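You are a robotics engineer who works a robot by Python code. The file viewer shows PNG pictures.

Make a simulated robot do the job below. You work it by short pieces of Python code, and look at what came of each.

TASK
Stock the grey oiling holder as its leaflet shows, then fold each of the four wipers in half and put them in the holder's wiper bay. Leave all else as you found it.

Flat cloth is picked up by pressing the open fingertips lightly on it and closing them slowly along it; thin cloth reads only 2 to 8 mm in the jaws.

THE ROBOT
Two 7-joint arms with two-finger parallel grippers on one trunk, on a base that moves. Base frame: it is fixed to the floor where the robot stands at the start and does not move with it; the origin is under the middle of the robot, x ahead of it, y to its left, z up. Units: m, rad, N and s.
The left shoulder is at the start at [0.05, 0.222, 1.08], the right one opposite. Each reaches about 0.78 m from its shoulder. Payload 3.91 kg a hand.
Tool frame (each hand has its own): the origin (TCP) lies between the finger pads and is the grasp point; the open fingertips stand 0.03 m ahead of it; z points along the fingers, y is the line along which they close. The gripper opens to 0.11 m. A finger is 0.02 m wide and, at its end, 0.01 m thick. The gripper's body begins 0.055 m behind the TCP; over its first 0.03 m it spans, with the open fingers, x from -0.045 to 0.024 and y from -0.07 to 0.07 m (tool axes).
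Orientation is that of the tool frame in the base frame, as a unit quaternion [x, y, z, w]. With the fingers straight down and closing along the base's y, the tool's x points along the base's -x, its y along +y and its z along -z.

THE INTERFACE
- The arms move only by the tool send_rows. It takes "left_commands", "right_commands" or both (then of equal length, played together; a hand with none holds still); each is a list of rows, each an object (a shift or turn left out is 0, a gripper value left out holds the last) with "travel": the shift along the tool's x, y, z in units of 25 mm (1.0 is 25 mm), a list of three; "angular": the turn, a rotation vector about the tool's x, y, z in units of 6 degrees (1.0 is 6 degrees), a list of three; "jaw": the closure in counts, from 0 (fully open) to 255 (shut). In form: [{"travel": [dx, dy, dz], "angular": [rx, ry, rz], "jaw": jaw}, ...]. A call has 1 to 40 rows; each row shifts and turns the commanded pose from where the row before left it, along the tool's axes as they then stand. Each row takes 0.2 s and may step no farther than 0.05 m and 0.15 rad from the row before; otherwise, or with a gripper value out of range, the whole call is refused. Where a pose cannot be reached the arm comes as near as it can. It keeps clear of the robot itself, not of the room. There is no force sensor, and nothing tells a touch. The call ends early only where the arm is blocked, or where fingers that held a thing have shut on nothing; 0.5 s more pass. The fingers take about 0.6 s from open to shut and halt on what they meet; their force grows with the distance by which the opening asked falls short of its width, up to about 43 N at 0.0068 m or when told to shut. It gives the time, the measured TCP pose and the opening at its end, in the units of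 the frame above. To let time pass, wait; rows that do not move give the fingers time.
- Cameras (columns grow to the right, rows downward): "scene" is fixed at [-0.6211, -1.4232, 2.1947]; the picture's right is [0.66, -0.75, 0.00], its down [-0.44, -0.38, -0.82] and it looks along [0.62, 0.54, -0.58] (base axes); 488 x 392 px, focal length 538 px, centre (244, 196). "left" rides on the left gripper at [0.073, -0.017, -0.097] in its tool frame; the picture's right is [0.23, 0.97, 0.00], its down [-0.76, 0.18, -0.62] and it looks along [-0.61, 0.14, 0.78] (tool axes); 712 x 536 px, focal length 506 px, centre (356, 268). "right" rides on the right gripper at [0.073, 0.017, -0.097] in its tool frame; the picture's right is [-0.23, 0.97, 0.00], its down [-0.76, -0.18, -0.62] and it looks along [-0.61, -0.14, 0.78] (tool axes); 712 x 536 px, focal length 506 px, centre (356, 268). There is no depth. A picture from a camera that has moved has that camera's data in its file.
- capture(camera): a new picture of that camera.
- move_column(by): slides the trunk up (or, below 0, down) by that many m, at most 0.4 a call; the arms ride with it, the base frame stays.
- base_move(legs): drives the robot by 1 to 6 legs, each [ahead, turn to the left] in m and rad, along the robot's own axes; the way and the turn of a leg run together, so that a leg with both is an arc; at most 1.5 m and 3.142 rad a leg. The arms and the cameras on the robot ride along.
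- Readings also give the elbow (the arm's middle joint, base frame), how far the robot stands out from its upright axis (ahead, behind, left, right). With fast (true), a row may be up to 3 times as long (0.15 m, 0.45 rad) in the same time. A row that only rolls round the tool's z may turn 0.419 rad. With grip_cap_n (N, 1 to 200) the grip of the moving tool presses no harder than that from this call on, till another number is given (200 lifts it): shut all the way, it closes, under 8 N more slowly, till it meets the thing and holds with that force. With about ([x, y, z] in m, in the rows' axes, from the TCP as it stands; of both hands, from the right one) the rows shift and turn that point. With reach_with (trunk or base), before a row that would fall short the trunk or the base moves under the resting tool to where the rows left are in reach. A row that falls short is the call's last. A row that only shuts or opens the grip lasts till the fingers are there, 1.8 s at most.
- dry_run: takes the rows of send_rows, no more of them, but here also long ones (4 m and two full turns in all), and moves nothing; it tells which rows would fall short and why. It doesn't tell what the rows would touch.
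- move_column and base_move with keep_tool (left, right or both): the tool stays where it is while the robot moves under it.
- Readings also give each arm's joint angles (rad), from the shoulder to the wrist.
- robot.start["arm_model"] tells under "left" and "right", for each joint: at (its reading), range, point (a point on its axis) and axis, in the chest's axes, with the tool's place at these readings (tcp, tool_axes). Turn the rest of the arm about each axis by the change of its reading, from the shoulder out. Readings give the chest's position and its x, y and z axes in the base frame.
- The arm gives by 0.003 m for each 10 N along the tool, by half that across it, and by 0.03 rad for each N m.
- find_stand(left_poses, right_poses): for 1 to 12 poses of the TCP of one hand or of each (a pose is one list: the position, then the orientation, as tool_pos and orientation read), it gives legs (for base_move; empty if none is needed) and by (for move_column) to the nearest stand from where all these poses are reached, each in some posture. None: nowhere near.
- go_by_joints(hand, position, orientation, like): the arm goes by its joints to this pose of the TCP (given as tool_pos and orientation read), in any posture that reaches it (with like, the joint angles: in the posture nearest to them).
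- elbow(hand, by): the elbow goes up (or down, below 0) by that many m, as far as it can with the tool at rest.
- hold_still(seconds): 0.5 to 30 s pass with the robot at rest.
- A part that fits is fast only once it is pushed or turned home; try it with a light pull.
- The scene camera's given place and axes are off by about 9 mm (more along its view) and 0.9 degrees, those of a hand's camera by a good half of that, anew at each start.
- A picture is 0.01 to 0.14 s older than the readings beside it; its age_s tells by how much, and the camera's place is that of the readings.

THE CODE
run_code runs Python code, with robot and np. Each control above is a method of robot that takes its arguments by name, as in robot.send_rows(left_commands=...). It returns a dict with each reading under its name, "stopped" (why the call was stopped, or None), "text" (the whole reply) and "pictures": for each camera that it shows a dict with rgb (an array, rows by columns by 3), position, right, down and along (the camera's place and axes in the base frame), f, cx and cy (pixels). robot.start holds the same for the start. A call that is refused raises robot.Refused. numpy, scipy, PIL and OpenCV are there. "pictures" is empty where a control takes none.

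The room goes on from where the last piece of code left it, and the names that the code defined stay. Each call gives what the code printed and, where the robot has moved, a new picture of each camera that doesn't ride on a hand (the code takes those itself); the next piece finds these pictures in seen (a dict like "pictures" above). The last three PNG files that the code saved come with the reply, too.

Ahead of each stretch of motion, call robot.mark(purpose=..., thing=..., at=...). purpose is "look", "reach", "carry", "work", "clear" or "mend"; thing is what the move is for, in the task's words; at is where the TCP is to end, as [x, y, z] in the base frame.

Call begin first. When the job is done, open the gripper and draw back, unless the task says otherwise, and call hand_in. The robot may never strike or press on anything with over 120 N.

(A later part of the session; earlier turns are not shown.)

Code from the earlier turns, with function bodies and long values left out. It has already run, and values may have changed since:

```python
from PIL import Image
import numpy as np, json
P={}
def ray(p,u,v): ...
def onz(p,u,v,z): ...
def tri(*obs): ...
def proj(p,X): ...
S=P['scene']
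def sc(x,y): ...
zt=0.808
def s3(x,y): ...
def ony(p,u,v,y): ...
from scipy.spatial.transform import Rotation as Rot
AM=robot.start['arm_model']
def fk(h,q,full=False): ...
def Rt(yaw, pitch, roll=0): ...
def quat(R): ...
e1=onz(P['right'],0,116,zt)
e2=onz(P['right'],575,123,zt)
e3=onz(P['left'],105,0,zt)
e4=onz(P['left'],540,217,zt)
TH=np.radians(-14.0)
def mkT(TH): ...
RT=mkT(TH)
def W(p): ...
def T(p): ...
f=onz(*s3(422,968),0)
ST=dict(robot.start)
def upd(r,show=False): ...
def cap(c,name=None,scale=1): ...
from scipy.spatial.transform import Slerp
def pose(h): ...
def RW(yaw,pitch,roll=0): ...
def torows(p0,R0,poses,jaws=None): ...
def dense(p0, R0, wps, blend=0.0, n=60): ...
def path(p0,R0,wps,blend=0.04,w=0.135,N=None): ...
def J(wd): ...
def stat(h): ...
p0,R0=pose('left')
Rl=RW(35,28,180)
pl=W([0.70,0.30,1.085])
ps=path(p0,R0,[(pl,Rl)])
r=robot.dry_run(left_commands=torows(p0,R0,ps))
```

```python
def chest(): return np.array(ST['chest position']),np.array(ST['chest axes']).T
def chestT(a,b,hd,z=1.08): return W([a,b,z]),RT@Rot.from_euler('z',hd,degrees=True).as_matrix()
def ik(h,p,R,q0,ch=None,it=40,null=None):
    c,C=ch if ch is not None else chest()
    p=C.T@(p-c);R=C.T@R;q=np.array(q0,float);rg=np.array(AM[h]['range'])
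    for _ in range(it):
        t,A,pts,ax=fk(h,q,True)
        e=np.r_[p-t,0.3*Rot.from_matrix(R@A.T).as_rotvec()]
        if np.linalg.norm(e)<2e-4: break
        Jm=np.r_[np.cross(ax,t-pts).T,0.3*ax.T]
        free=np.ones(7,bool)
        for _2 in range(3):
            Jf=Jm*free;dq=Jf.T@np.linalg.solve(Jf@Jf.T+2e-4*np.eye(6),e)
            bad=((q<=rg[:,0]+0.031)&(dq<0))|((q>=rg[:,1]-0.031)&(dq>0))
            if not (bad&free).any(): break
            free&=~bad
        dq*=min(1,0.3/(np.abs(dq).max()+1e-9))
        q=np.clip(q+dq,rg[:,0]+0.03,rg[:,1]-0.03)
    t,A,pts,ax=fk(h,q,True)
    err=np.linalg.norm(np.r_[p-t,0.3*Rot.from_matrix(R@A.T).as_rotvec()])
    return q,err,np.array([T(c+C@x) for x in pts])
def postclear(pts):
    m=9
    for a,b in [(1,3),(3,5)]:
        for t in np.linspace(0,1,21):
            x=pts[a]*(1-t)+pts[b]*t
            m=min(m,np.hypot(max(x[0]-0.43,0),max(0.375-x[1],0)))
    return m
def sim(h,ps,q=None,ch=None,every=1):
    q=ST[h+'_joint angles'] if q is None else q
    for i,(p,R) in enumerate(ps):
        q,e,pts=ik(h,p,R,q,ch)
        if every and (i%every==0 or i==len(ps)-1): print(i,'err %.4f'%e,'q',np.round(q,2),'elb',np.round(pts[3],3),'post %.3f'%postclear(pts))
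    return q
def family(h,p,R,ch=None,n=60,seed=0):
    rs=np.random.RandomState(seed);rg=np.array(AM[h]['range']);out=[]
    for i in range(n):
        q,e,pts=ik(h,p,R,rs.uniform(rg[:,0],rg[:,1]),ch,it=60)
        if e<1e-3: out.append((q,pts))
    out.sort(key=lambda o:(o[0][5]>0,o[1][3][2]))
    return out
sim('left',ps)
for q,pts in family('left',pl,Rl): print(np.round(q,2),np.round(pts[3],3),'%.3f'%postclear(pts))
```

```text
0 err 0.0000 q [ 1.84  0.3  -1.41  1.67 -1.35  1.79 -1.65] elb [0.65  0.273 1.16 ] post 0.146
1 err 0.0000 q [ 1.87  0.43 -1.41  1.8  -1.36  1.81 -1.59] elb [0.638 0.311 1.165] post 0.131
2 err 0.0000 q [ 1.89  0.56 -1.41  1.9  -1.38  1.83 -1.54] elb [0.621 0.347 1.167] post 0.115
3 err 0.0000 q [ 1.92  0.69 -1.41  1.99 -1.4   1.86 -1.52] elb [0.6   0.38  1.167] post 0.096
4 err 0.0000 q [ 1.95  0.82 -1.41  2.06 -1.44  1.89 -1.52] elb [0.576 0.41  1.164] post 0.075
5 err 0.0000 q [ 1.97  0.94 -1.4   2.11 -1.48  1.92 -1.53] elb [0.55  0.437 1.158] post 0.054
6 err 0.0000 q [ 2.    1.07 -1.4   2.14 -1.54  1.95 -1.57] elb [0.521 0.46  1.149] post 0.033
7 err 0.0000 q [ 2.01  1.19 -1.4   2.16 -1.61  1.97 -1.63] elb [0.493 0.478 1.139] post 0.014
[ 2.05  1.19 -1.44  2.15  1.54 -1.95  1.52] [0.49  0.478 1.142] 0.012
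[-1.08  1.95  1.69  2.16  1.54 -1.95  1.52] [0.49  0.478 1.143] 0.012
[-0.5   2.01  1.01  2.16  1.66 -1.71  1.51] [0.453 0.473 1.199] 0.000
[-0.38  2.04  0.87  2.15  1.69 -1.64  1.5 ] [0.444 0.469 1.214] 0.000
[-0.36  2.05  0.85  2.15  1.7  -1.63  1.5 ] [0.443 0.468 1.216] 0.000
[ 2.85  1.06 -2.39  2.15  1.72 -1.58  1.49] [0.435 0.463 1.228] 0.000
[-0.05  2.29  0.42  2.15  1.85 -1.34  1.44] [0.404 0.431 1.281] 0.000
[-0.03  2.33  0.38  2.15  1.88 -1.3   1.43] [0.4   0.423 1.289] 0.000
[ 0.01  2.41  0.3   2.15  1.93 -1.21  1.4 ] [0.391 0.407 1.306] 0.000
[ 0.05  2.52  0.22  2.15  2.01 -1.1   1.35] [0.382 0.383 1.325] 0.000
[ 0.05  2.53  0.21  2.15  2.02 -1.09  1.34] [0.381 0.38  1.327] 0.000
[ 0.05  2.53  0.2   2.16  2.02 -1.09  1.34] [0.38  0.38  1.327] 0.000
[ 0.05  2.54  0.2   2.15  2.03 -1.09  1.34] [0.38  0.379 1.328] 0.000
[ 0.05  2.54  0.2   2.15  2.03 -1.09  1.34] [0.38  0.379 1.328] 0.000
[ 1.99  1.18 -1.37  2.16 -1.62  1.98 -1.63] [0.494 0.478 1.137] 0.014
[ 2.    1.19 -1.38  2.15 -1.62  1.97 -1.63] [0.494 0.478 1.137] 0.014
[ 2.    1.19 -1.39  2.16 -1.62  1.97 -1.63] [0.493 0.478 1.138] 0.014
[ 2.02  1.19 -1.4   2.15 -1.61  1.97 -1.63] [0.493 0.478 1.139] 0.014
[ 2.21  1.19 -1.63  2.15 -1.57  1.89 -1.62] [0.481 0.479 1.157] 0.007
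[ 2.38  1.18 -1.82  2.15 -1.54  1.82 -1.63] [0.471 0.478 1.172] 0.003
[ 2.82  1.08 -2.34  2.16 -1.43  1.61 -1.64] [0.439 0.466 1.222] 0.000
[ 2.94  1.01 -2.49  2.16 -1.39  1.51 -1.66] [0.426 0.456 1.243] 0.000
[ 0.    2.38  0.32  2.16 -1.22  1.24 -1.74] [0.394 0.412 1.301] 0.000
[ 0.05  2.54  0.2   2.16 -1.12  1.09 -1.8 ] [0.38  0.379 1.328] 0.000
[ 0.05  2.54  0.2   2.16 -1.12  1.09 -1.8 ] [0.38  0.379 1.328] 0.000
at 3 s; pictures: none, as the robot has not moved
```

```python
def postclear(pts):
    m=9
    for a,b in [(1,3),(3,5)]:
        for t in np.linspace(0,1,21):
            x=pts[a]*(1-t)+pts[b]*t
            m=min(m,np.hypot(max(x[0]-0.435,0),max(0.40-x[1],0)))
    return m
CAM0={}
for h in ['left','right']:
    p=P[h];t=np.array(robot.start[h+'_tool_pos']);R=Rot.from_quat(robot.start[h+'_orientation']).as_matrix()
    CAM0[h]=(R.T@(p['position']-t),R.T@np.c_[p['right'],p['down'],p['along']]);print(CAM0[h])
def vcam(h,t,R):
    o,M=CAM0[h];A=R@M
    return dict(position=t+R@o,right=A[:,0],down=A[:,1],along=A[:,2],f=506.2,cx=356,cy=268)
bl=onz(*sc(268,312),zt);br=onz(*sc(443,448),zt);print(T(bl),T(br))
for z in [1.04,1.06,1.08]: print(T(onz(*sc(350,97),z)),T(onz(*sc(538,218),z)))
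LF=[bl,br,onz(*sc(538,218),1.06),onz(*sc(350,97),1.06)]
from matplotlib.path import Path as MP
```

```text
(array([ 0.0731, -0.0182, -0.0977]), array([[ 0.2258, -0.7615, -0.6077],
       [ 0.9742,  0.176 ,  0.1416],
       [-0.0008, -0.6239,  0.7815]]))
(array([ 0.0741,  0.0172, -0.0968]), array([[-0.2275, -0.7615, -0.607 ],
       [ 0.9738, -0.1783, -0.1413],
       [-0.0006, -0.6232,  0.782 ]]))
[0.8371 0.7429 0.808 ] [0.8499 0.3301 0.808 ]
[1.0182 0.8131 1.04  ] [1.0239 0.381  1.04  ]
[0.9961 0.7725 1.06  ] [1.0017 0.3479 1.06  ]
[0.974  0.7319 1.08  ] [0.9795 0.3147 1.08  ]
Traceback (most recent call last):
  File "code9", line 19, in <module>
    from matplotlib.path import Path as MP
ModuleNotFoundError: No module named 'matplotlib'
at 3 s; pictures: none, as the robot has not moved
```

```python
import cv2
vis=np.zeros((536,712),np.uint8)
cv2.fillPoly(vis,[np.array([(3,3),(708,3),(708,300),(660,290),(575,200),(550,200),(525,255),(585,397),(78,317),(163,182),(163,115),(135,108),(3,190)],np.int32)],1)
import itertools
G=np.array([ (LF[0]*(1-u)+LF[1]*u)*(1-v)+(LF[3]*(1-u)+LF[2]*u)*v for u in np.linspace(0.02,0.98,7) for v in np.linspace(0.02,0.98,7)])
res=[];rs=np.random.RandomState(1)
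for i in range(40000):
    t=np.array([rs.uniform(0.68,0.86),rs.uniform(0.15,0.4),rs.uniform(1.03,1.32)]);yw=rs.uniform(10,80);pt=rs.uniform(0,45);rl=180+rs.uniform(-20,20)
    R=RW(yw,pt,rl);c=vcam('left',W(t),R)
    d=G-c['position'];z=d@c['along'];u=356+506.2*(d@c['right'])/z;v=268+506.2*(d@c['down'])/z
    if (u<0).any() or (u>711).any() or (v<0).any() or (v>535).any(): continue
    fr=vis[v.astype(int),u.astype(int)].mean()
    if fr<0.97: continue
    ar=cv2.contourArea(np.array([proj(c,x) for x in LF],np.float32))
    res.append((ar,t,yw,pt,rl))
res.sort(key=lambda r:-r[0]);print(len(res));k=0
for ar,t,yw,pt,rl in res[:400]:
    ps=path(p0,R0,[(W(t),RW(yw,pt,rl))],N=4);q=ST['left_joint angles']
    for p,R in ps: q,e,pts=ik('left',p,R,q)
    if e<1e-3 and postclear(pts)>0.085:
        print(int(ar),t,round(yw),round(pt),round(rl),np.round(q,2),pts[3],'%.3f'%postclear(pts));k+=1
        if k>10: break
```

```text
49
70226 [0.6878 0.1806 1.0535] 41 41 178 [ 2.12  0.72 -1.65  2.3  -1.64  1.98 -0.92] [0.578  0.3871 1.2021] 0.102
69445 [0.6959 0.1789 1.0763] 52 38 192 [ 2.23  0.65 -1.72  2.13 -1.49  1.98 -1.09] [0.5726 0.3714 1.2296] 0.107
68074 [0.7082 0.1781 1.1441] 51 29 198 [ 2.36  0.65 -1.7   1.88 -1.33  1.98 -1.42] [0.5508 0.372  1.255 ] 0.097
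64067 [0.6939 0.1581 1.0867] 55 39 198 [ 2.28  0.55 -1.76  2.06 -1.42  1.98 -1.13] [0.576  0.3451 1.2492] 0.122
62453 [0.713  0.1875 1.2142] 52 23 192 [ 2.57  0.58 -1.86  1.6  -1.15  1.98 -1.54] [0.5173 0.3567 1.2953] 0.088
62218 [0.7082 0.1511 1.0505] 45 44 180 [ 2.12  0.55 -1.72  2.16 -1.65  1.98 -0.86] [0.5992 0.3445 1.2166] 0.130
61614 [0.7497 0.1514 1.0941] 51 35 185 [ 2.14  0.54 -1.67  1.85 -1.57  1.98 -1.13] [0.5969 0.3421 1.2225] 0.130
61350 [0.6804 0.1638 1.1652] 39 31 179 [ 2.41  0.66 -1.61  1.95 -1.28  1.98 -1.2 ] [0.5395 0.3757 1.2628] 0.090
60978 [0.6802 0.1583 1.1067] 41 37 161 [ 2.26  0.65 -1.6   2.15 -1.44  1.98 -0.7 ] [0.5665 0.3708 1.2382] 0.105
60389 [0.6969 0.1569 1.1669] 49 28 193 [ 2.42  0.59 -1.69  1.82 -1.24  1.98 -1.36] [0.5455 0.3569 1.2726] 0.103
58636 [0.7145 0.1514 1.1915] 40 29 178 [ 2.41  0.57 -1.65  1.74 -1.31  1.98 -1.3 ] [0.5482 0.3513 1.2742] 0.108
at 3 s; pictures: none, as the robot has not moved
```

```python
VIEWS={}
VIEWS['left0']=('left',P['left'],np.array(robot.start['left_tool_pos']),Rot.from_quat(robot.start['left_orientation']).as_matrix())
VIEWS['right0']=('right',P['right'],np.array(robot.start['right_tool_pos']),Rot.from_quat(robot.start['right_orientation']).as_matrix())
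VIEWS['L1']=('left',P['L1'],*pose('left'));VIEWS['R1']=('right',P['R1'],*pose('right'))
def shot(h,name,scale=2,n=1):
    p=cap(h);
    if n>1:
        acc=p['rgb'].astype(float)
        for i in range(n-1): acc+=cap(h)['rgb']
        p=dict(p);p['rgb']=(acc/n).round().astype(np.uint8)
    P[name]=p
    if h!='scene': VIEWS[name]=(h,p,*pose(h))
    im=Image.fromarray(p['rgb']);im.resize((int(im.width*scale),int(im.height*scale)),Image.LANCZOS).save(name+'.png')
    return p
def go(h,wps,jaw=None,blend=0.04,w=0.135,check=True,**kw):
    p0,R0=pose(h);ps=path(p0,R0,wps,blend,w)
    rows=torows(p0,R0,ps,None if jaw is None else [jaw]*len(ps))
    if check:
        r=robot.dry_run(**{h+'_commands':rows})
        if 'every row is in reach' not in r['text']: print('DRY:',r['text']);return None
    r=upd(robot.send_rows(**{h+'_commands':rows},**kw))
    p,R=pose(h);print(h,len(rows),'rows; off',T(p-ps[-1][0])*1000,'mm',np.degrees(Rot.from_matrix(R.T@ps[-1][1]).magnitude()).round(2),'deg');stat(h)
    return r
tl=W([0.70,0.165,1.08]);Rl=RW(50,37,189)
sim('left',path(p0,R0,[(tl,Rl)]))
robot.mark(purpose='look',thing='leaflet',at=tl.tolist())
go('left',[(tl,Rl)])
p=shot('left','L2',n=3)
Image.fromarray(p['rgb'][::-1,::-1]).crop((0,120,712,536)).resize((1780,1040),Image.LANCZOS).save('a.png')
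```

```text
0 err 0.0000 q [ 1.85  0.23 -1.43  1.63 -1.36  1.79 -1.63] elb [0.652 0.254 1.164] post 0.176
1 err 0.0000 q [ 1.89  0.3  -1.44  1.72 -1.38  1.82 -1.52] elb [0.646 0.273 1.174] post 0.169
2 err 0.0000 q [ 1.93  0.36 -1.46  1.8  -1.4   1.85 -1.43] elb [0.638 0.29  1.182] post 0.162
3 err 0.0000 q [ 1.97  0.41 -1.48  1.87 -1.42  1.88 -1.34] elb [0.63  0.306 1.19 ] post 0.154
4 err 0.0000 q [ 2.    0.47 -1.5   1.94 -1.45  1.92 -1.26] elb [0.621 0.322 1.197] post 0.146
5 err 0.0000 q [ 2.04  0.52 -1.52  1.99 -1.47  1.97 -1.18] elb [0.612 0.336 1.202] post 0.137
6 err 0.0000 q [ 2.12  0.57 -1.6   2.05 -1.48  1.98 -1.12] elb [0.597 0.35  1.215] post 0.126
7 err 0.0000 q [ 2.21  0.62 -1.69  2.09 -1.49  1.98 -1.06] elb [0.58  0.362 1.229] post 0.115
left 8 rows; off [ 0.4502 -0.252   0.7   ] mm 0.08 deg
left T [0.7005 0.1647 1.0807] z-axis [ 0.3863  0.4618 -0.7985] x-axis [-0.6275 -0.5029 -0.5944] grip 0.1099 elbow [0.5428 0.3487 1.282 ] q [2.475, 0.553, -1.981, 2.091, -1.368, 1.742, -1.093] chest [ 0.3127 -0.0079  1.0805]
at 5 s; pictures: scene, L2.png, a.png
```

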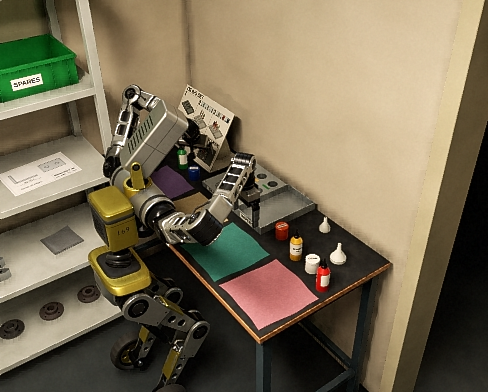

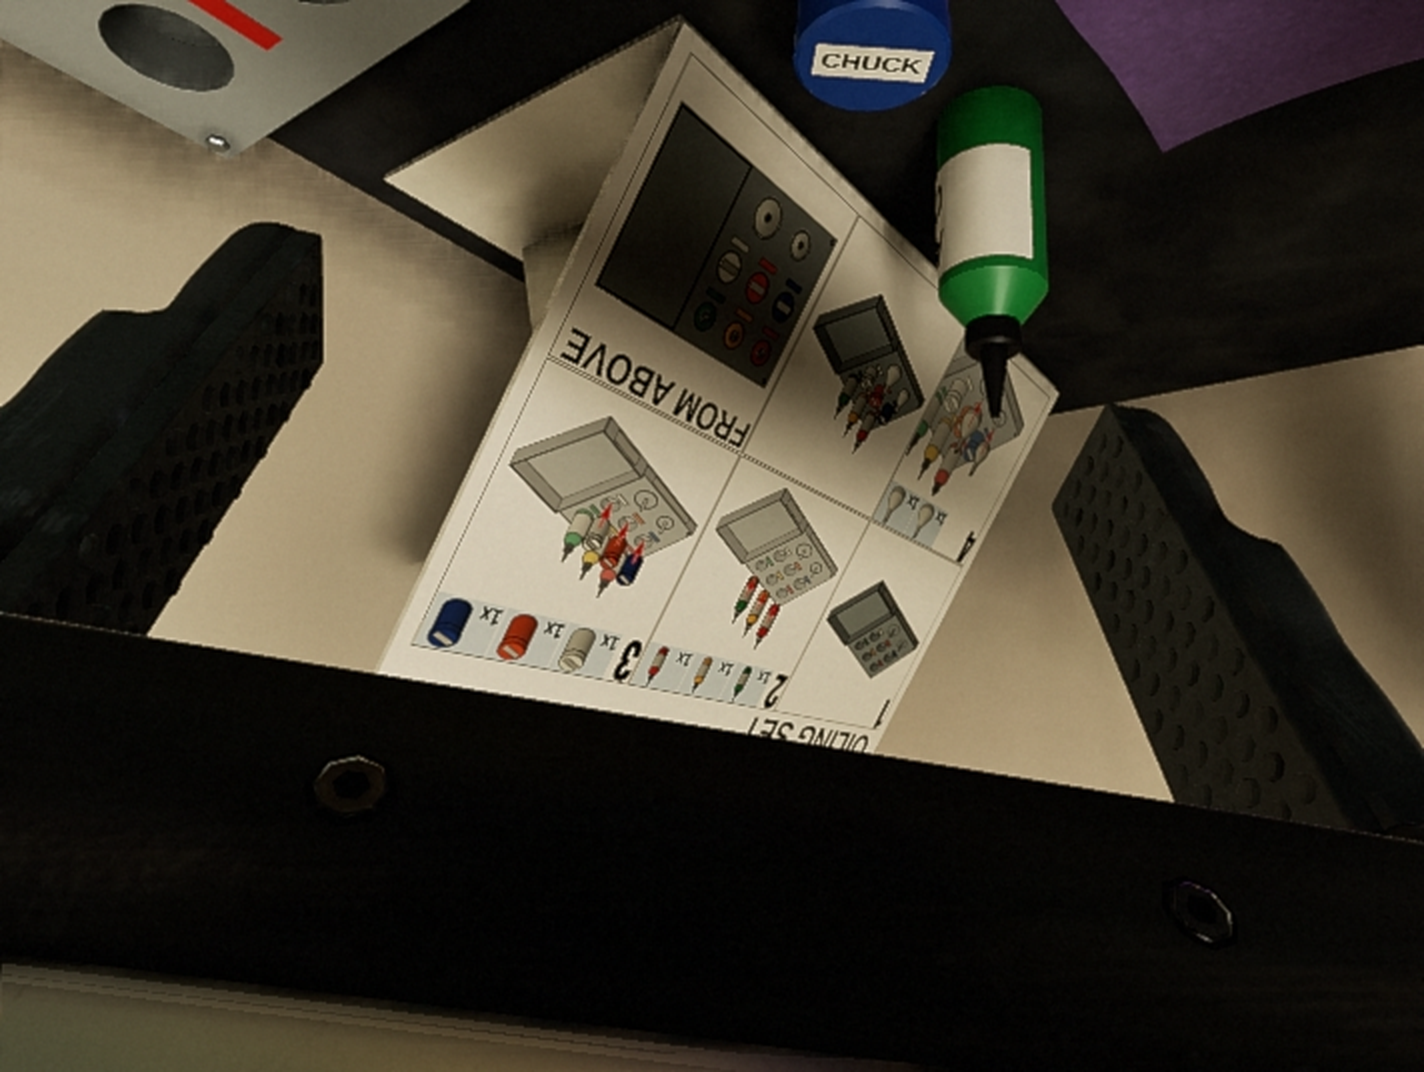

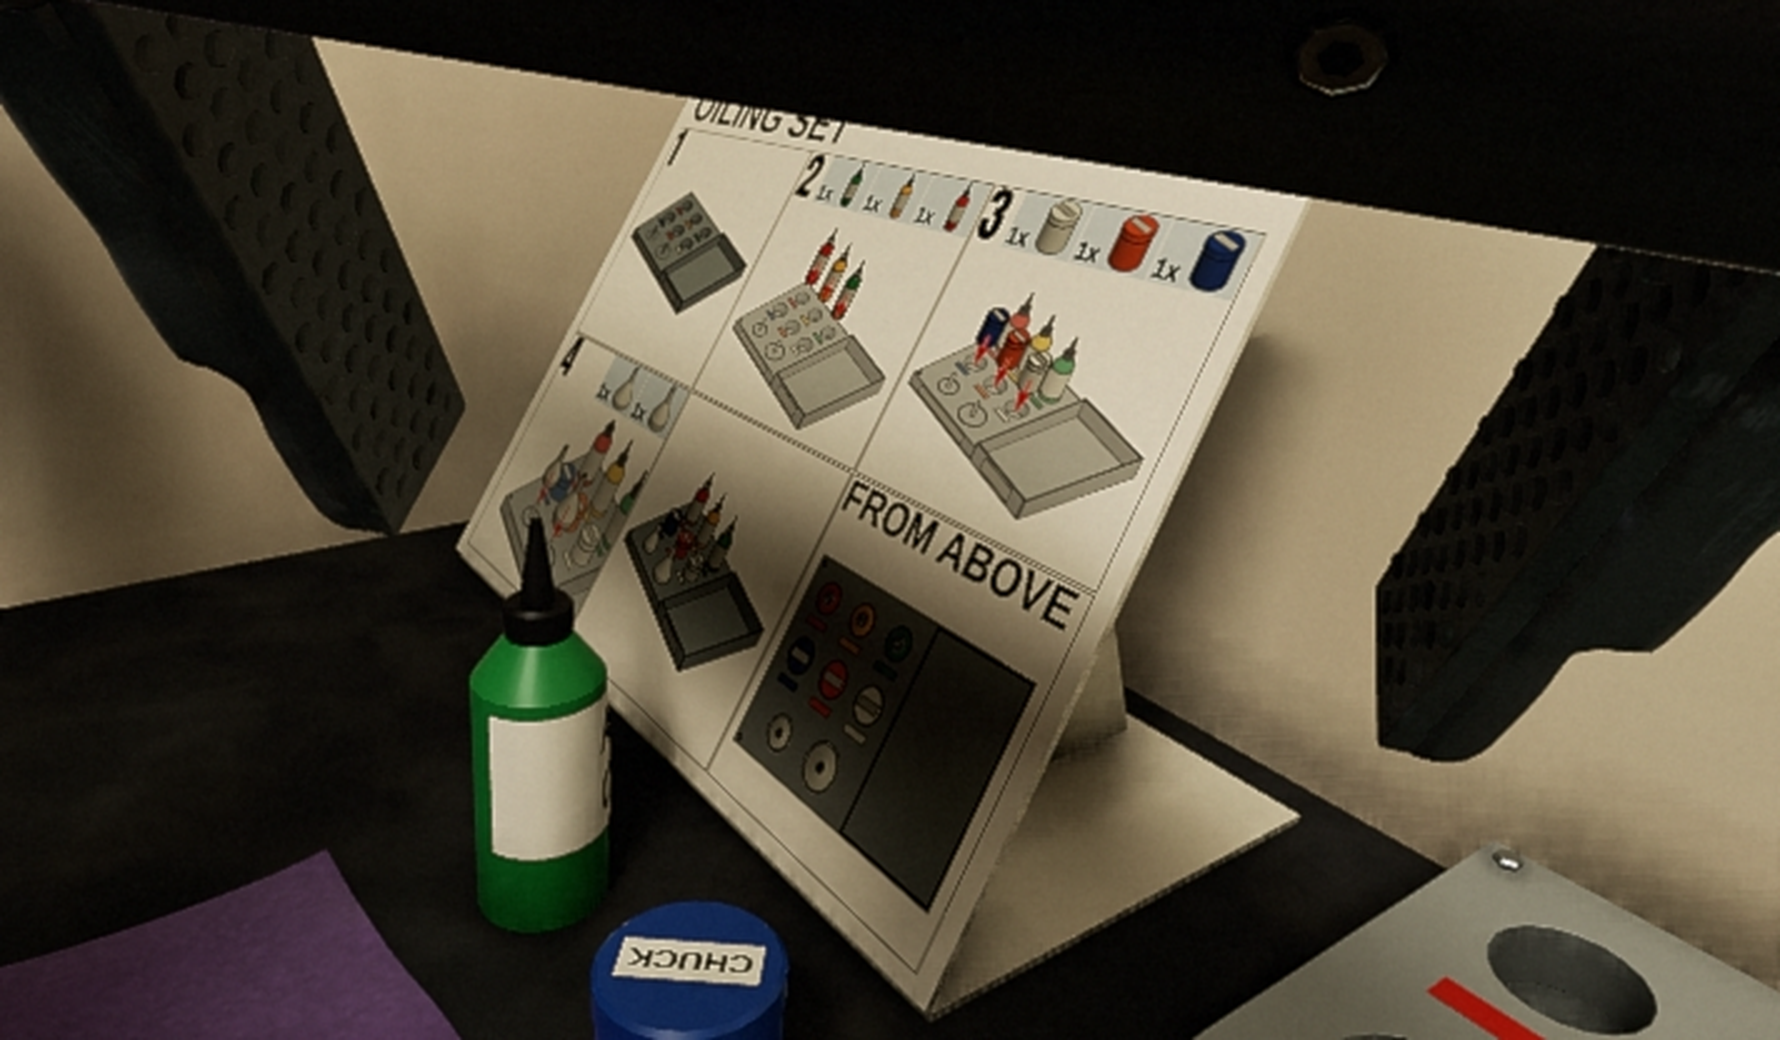

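```python
acc=np.mean([cap('left')['rgb'].astype(float) for i in range(6)],0)
src=np.array([(693,53),(1046,396),(869,727),(412,644)],np.float32)/2-0.5
src=np.array([(693,53),(1046,396),(884,729),(412,644)],np.float32)/2-0.5
dst=np.array([(1560,1080),(40,1080),(40,40),(1560,40)],np.float32)
Hm=cv2.getPerspectiveTransform(src,dst)
im=cv2.warpPerspective(acc.astype(np.float32),Hm,(1600,1120),flags=cv2.INTER_CUBIC)
im=np.clip(255*(np.clip(im,0,255)/215)**0.6,0,255).astype(np.uint8)
Image.fromarray(im).save('a.png')
```

```text
at 5 s; pictures: a.png
```

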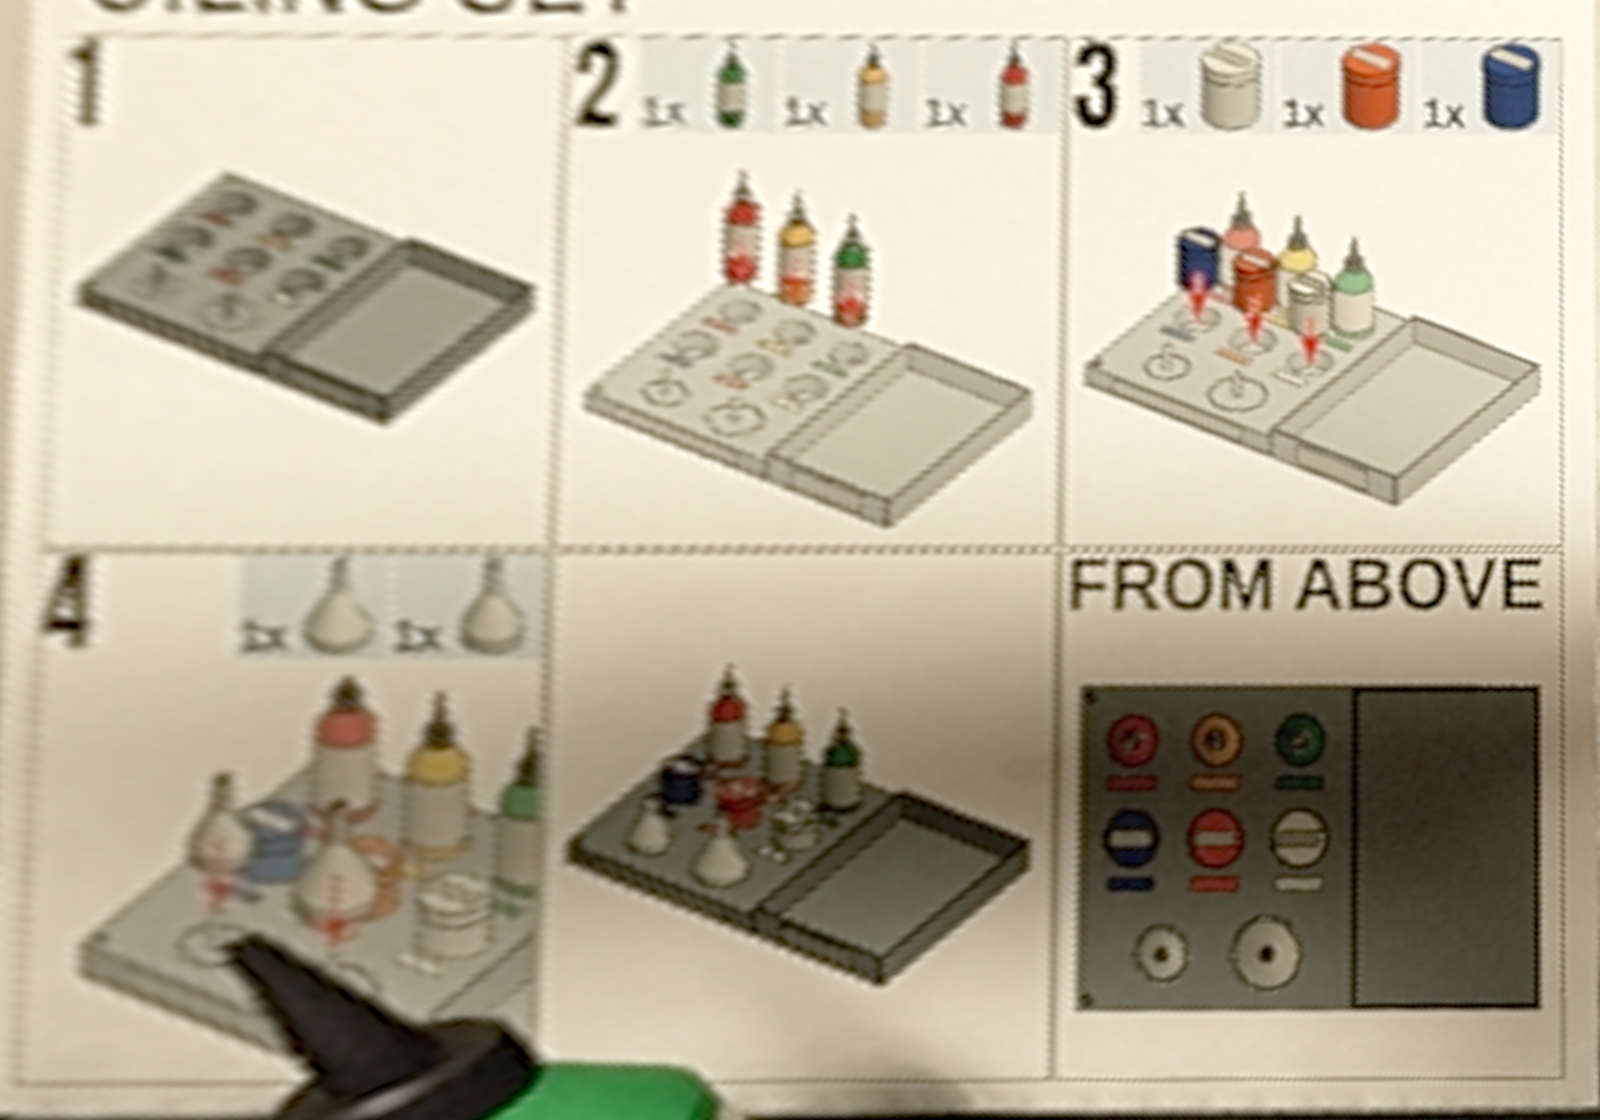

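```python
for h in ['left','right']:
    c=vcam(h,np.zeros(3),np.eye(3))
    print(h,[ (2*proj(c,[x,y,0.03])).round(0) for y in(-0.055,0.055) for x in(0.01,-0.01)])
from PIL import ImageDraw
def zooms(items,fn,r=12,s=14,gamma=0.7,cols=4):
    tiles=[]
    for nm,u,v in items:
        rgb=P[nm]['rgb'];u0=int(round(u))-r;v0=int(round(v))-r
        im=Image.fromarray(rgb).crop((u0,v0,u0+2*r,v0+2*r));a=np.array(im).astype(float)
        a=255*(a/max(a.max(),1))**gamma
        im=Image.fromarray(a.astype(np.uint8)).resize((2*r*s,2*r*s),Image.BICUBIC);d=ImageDraw.Draw(im)
        x=(u-u0)*s;y=(v-v0)*s
        for dx,dy in[(1,0),(-1,0),(0,1),(0,-1)]: d.line([(x+dx*5,y+dy*5),(x+dx*s*2,y+dy*s*2)],fill=(255,0,255))
        d.text((3,3),'%s %.1f %.1f'%(nm,u,v),fill=(0,255,255));tiles.append(im)
    n=len(tiles);w=2*r*s;out=Image.new('RGB',(cols*(w+4),((n+cols-1)//cols)*(w+4)))
    for i,t in enumerate(tiles): out.paste(t,((i%cols)*(w+4),(i//cols)*(w+4)))
    out.save(fn)
shot('scene','S1',n=8)
zooms([('L2',161,118.5),('L2',162,181),('L2',555,202.5),('L2',526,253.5),('R1',176,186),('R1',204,240),('R1',579,96),('R1',577,165),
('left',100,41),('left',165,63),('left',500,239),('right',282,148),('right',251,152),('right',265,358),('right',606,204),('R1',395,171),('R1',433.5,157),('L1',331,40),('L1',373.5,37),('L2',581.5,76)],'a.png',cols=5,s=12)
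```

```text
left [array([330., 246.]), array([330., 377.]), array([1100.,  408.]), array([1043.,  514.])]
right [array([331., 418.]), array([389., 523.]), array([1104.,  254.]), array([1103.,  384.])]
at 5 s; pictures: S1.png, a.png
```

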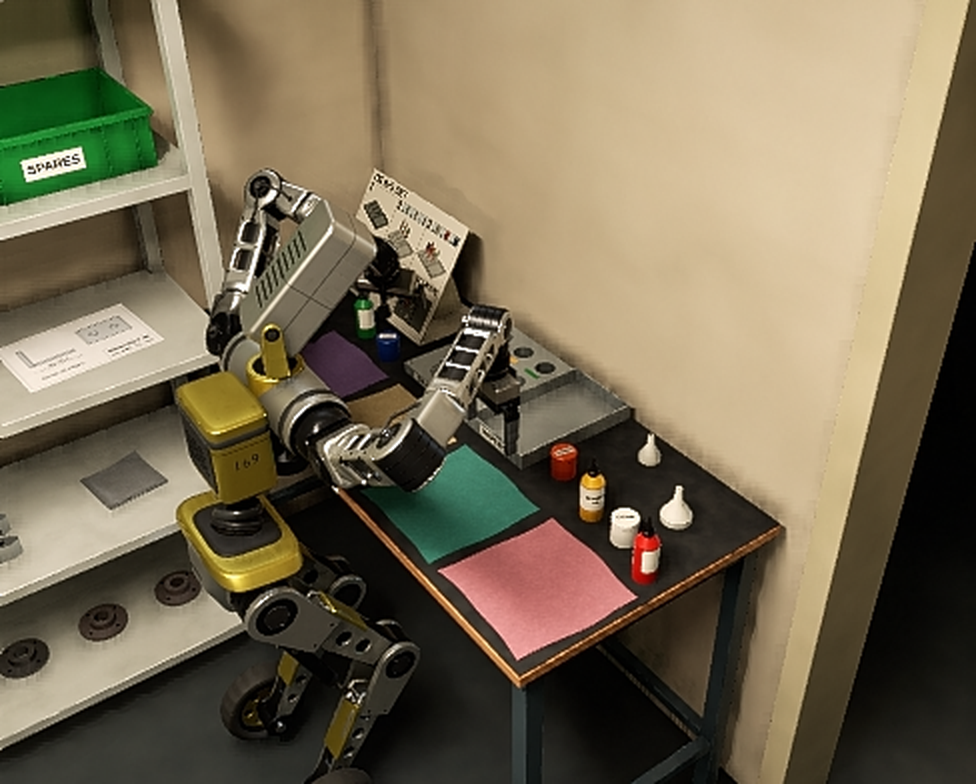

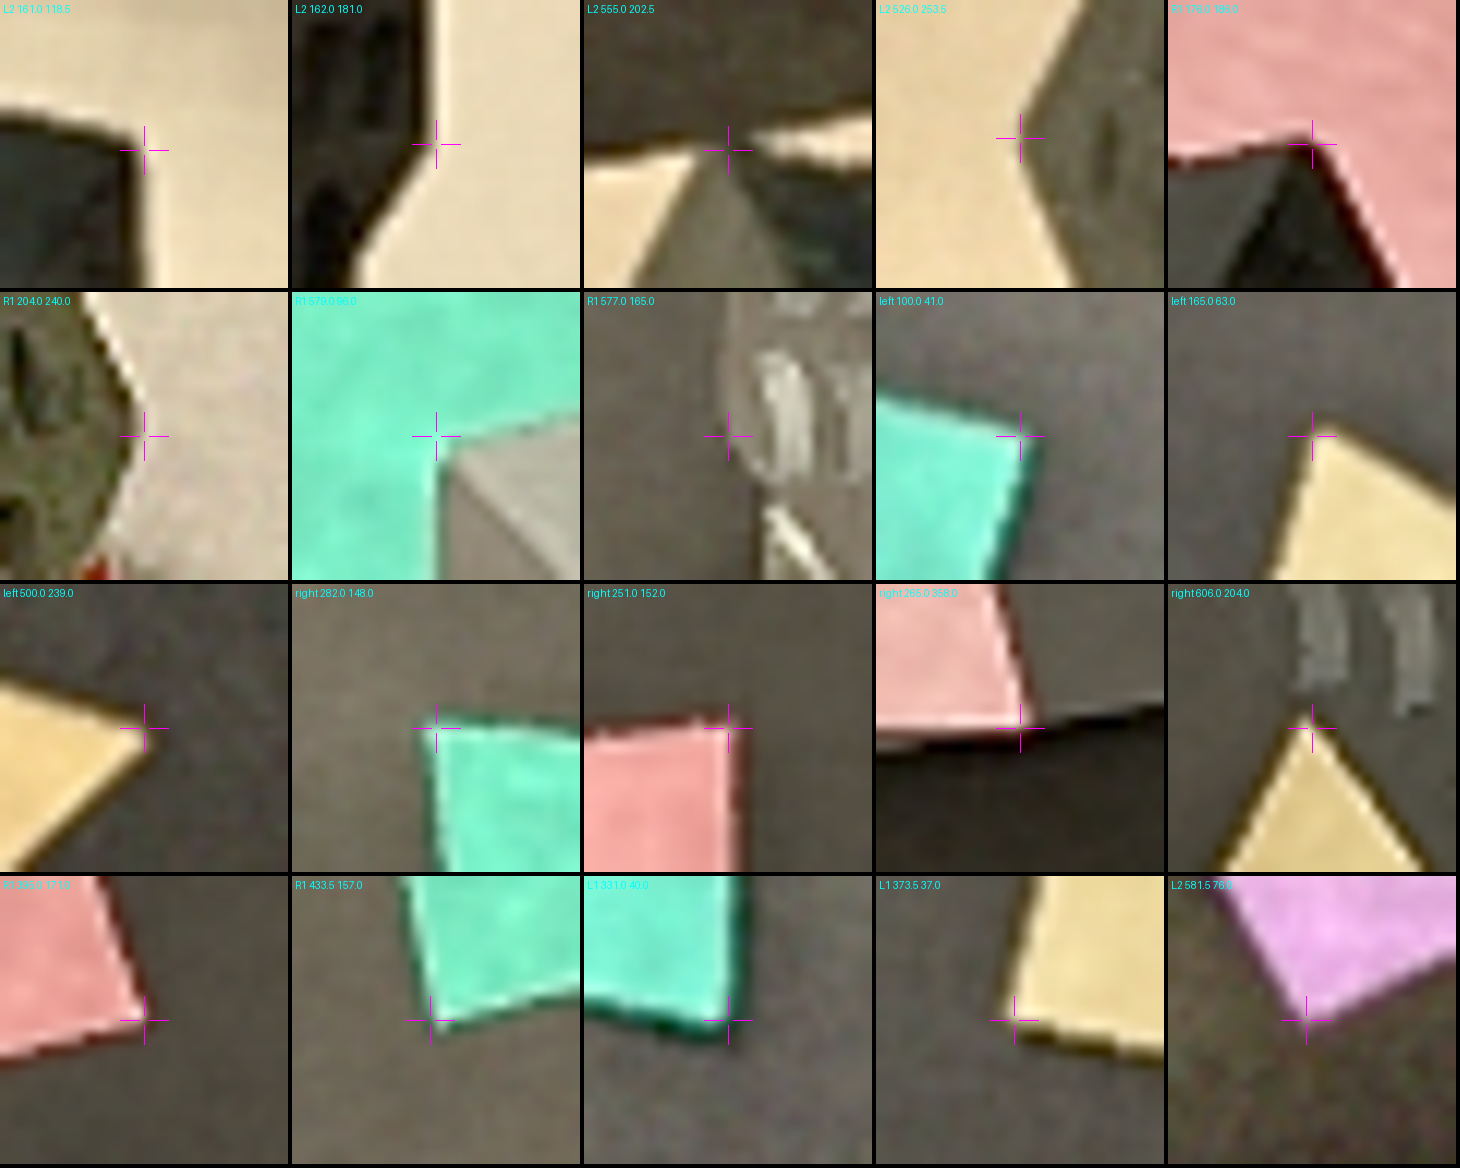

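```python
from scipy.optimize import least_squares
P['S0']=S
VIEWS['left']=VIEWS.pop('left0');VIEWS['right']=VIEWS.pop('right0')
def camM(p): return np.c_[p['right'],p['down'],p['along']]
def orth(M):
    u,s,vt=np.linalg.svd(M);return u@vt
for k,(h,p,t,R) in VIEWS.items(): print(k,R.T@(p['position']-t),Rot.from_matrix(orth(R.T@camM(p))).as_rotvec())
def crop(nm,box,s,fn,gamma=0.7,step=10):
    a=np.array(Image.fromarray(P[nm]['rgb']).crop(box)).astype(float);a=255*(a/max(a.max(),1))**gamma
    im=Image.fromarray(a.astype(np.uint8)).resize(((box[2]-box[0])*s,(box[3]-box[1])*s),Image.BICUBIC);d=ImageDraw.Draw(im)
    for x in range((box[0]//step+1)*step,box[2],step): d.line([((x-box[0])*s,0),((x-box[0])*s,8)],fill=(0,255,255));d.text(((x-box[0])*s+2,8),str(x),fill=(0,255,255))
    for y in range((box[1]//step+1)*step,box[3],step): d.line([(0,(y-box[1])*s),(8,(y-box[1])*s)],fill=(0,255,255));d.text((10,(y-box[1])*s-5),str(y),fill=(0,255,255))
    if fn: im.save(fn)
    return im
crop('L1',(360,120,700,420),4,'a.png',step=20)
crop('S0',(195,155,355,300),9,'b.png')
crop('L2',(380,0,600,220),5,'c.png',step=20,gamma=0.5)
```

```text
L1 [ 0.073  -0.0184 -0.0978] [-0.5686 -0.4501  1.289 ]
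R1 [ 0.0739  0.017  -0.0968] [-0.4775 -0.6034  1.7258]
L2 [ 0.0734 -0.0179 -0.098 ] [-0.5669 -0.4522  1.2888]
left [ 0.0731 -0.0182 -0.0977] [-0.5685 -0.4506  1.2889]
right [ 0.0741  0.0172 -0.0968] [-0.4788 -0.6024  1.724 ]
at 5 s; pictures: a.png, b.png, c.png
```

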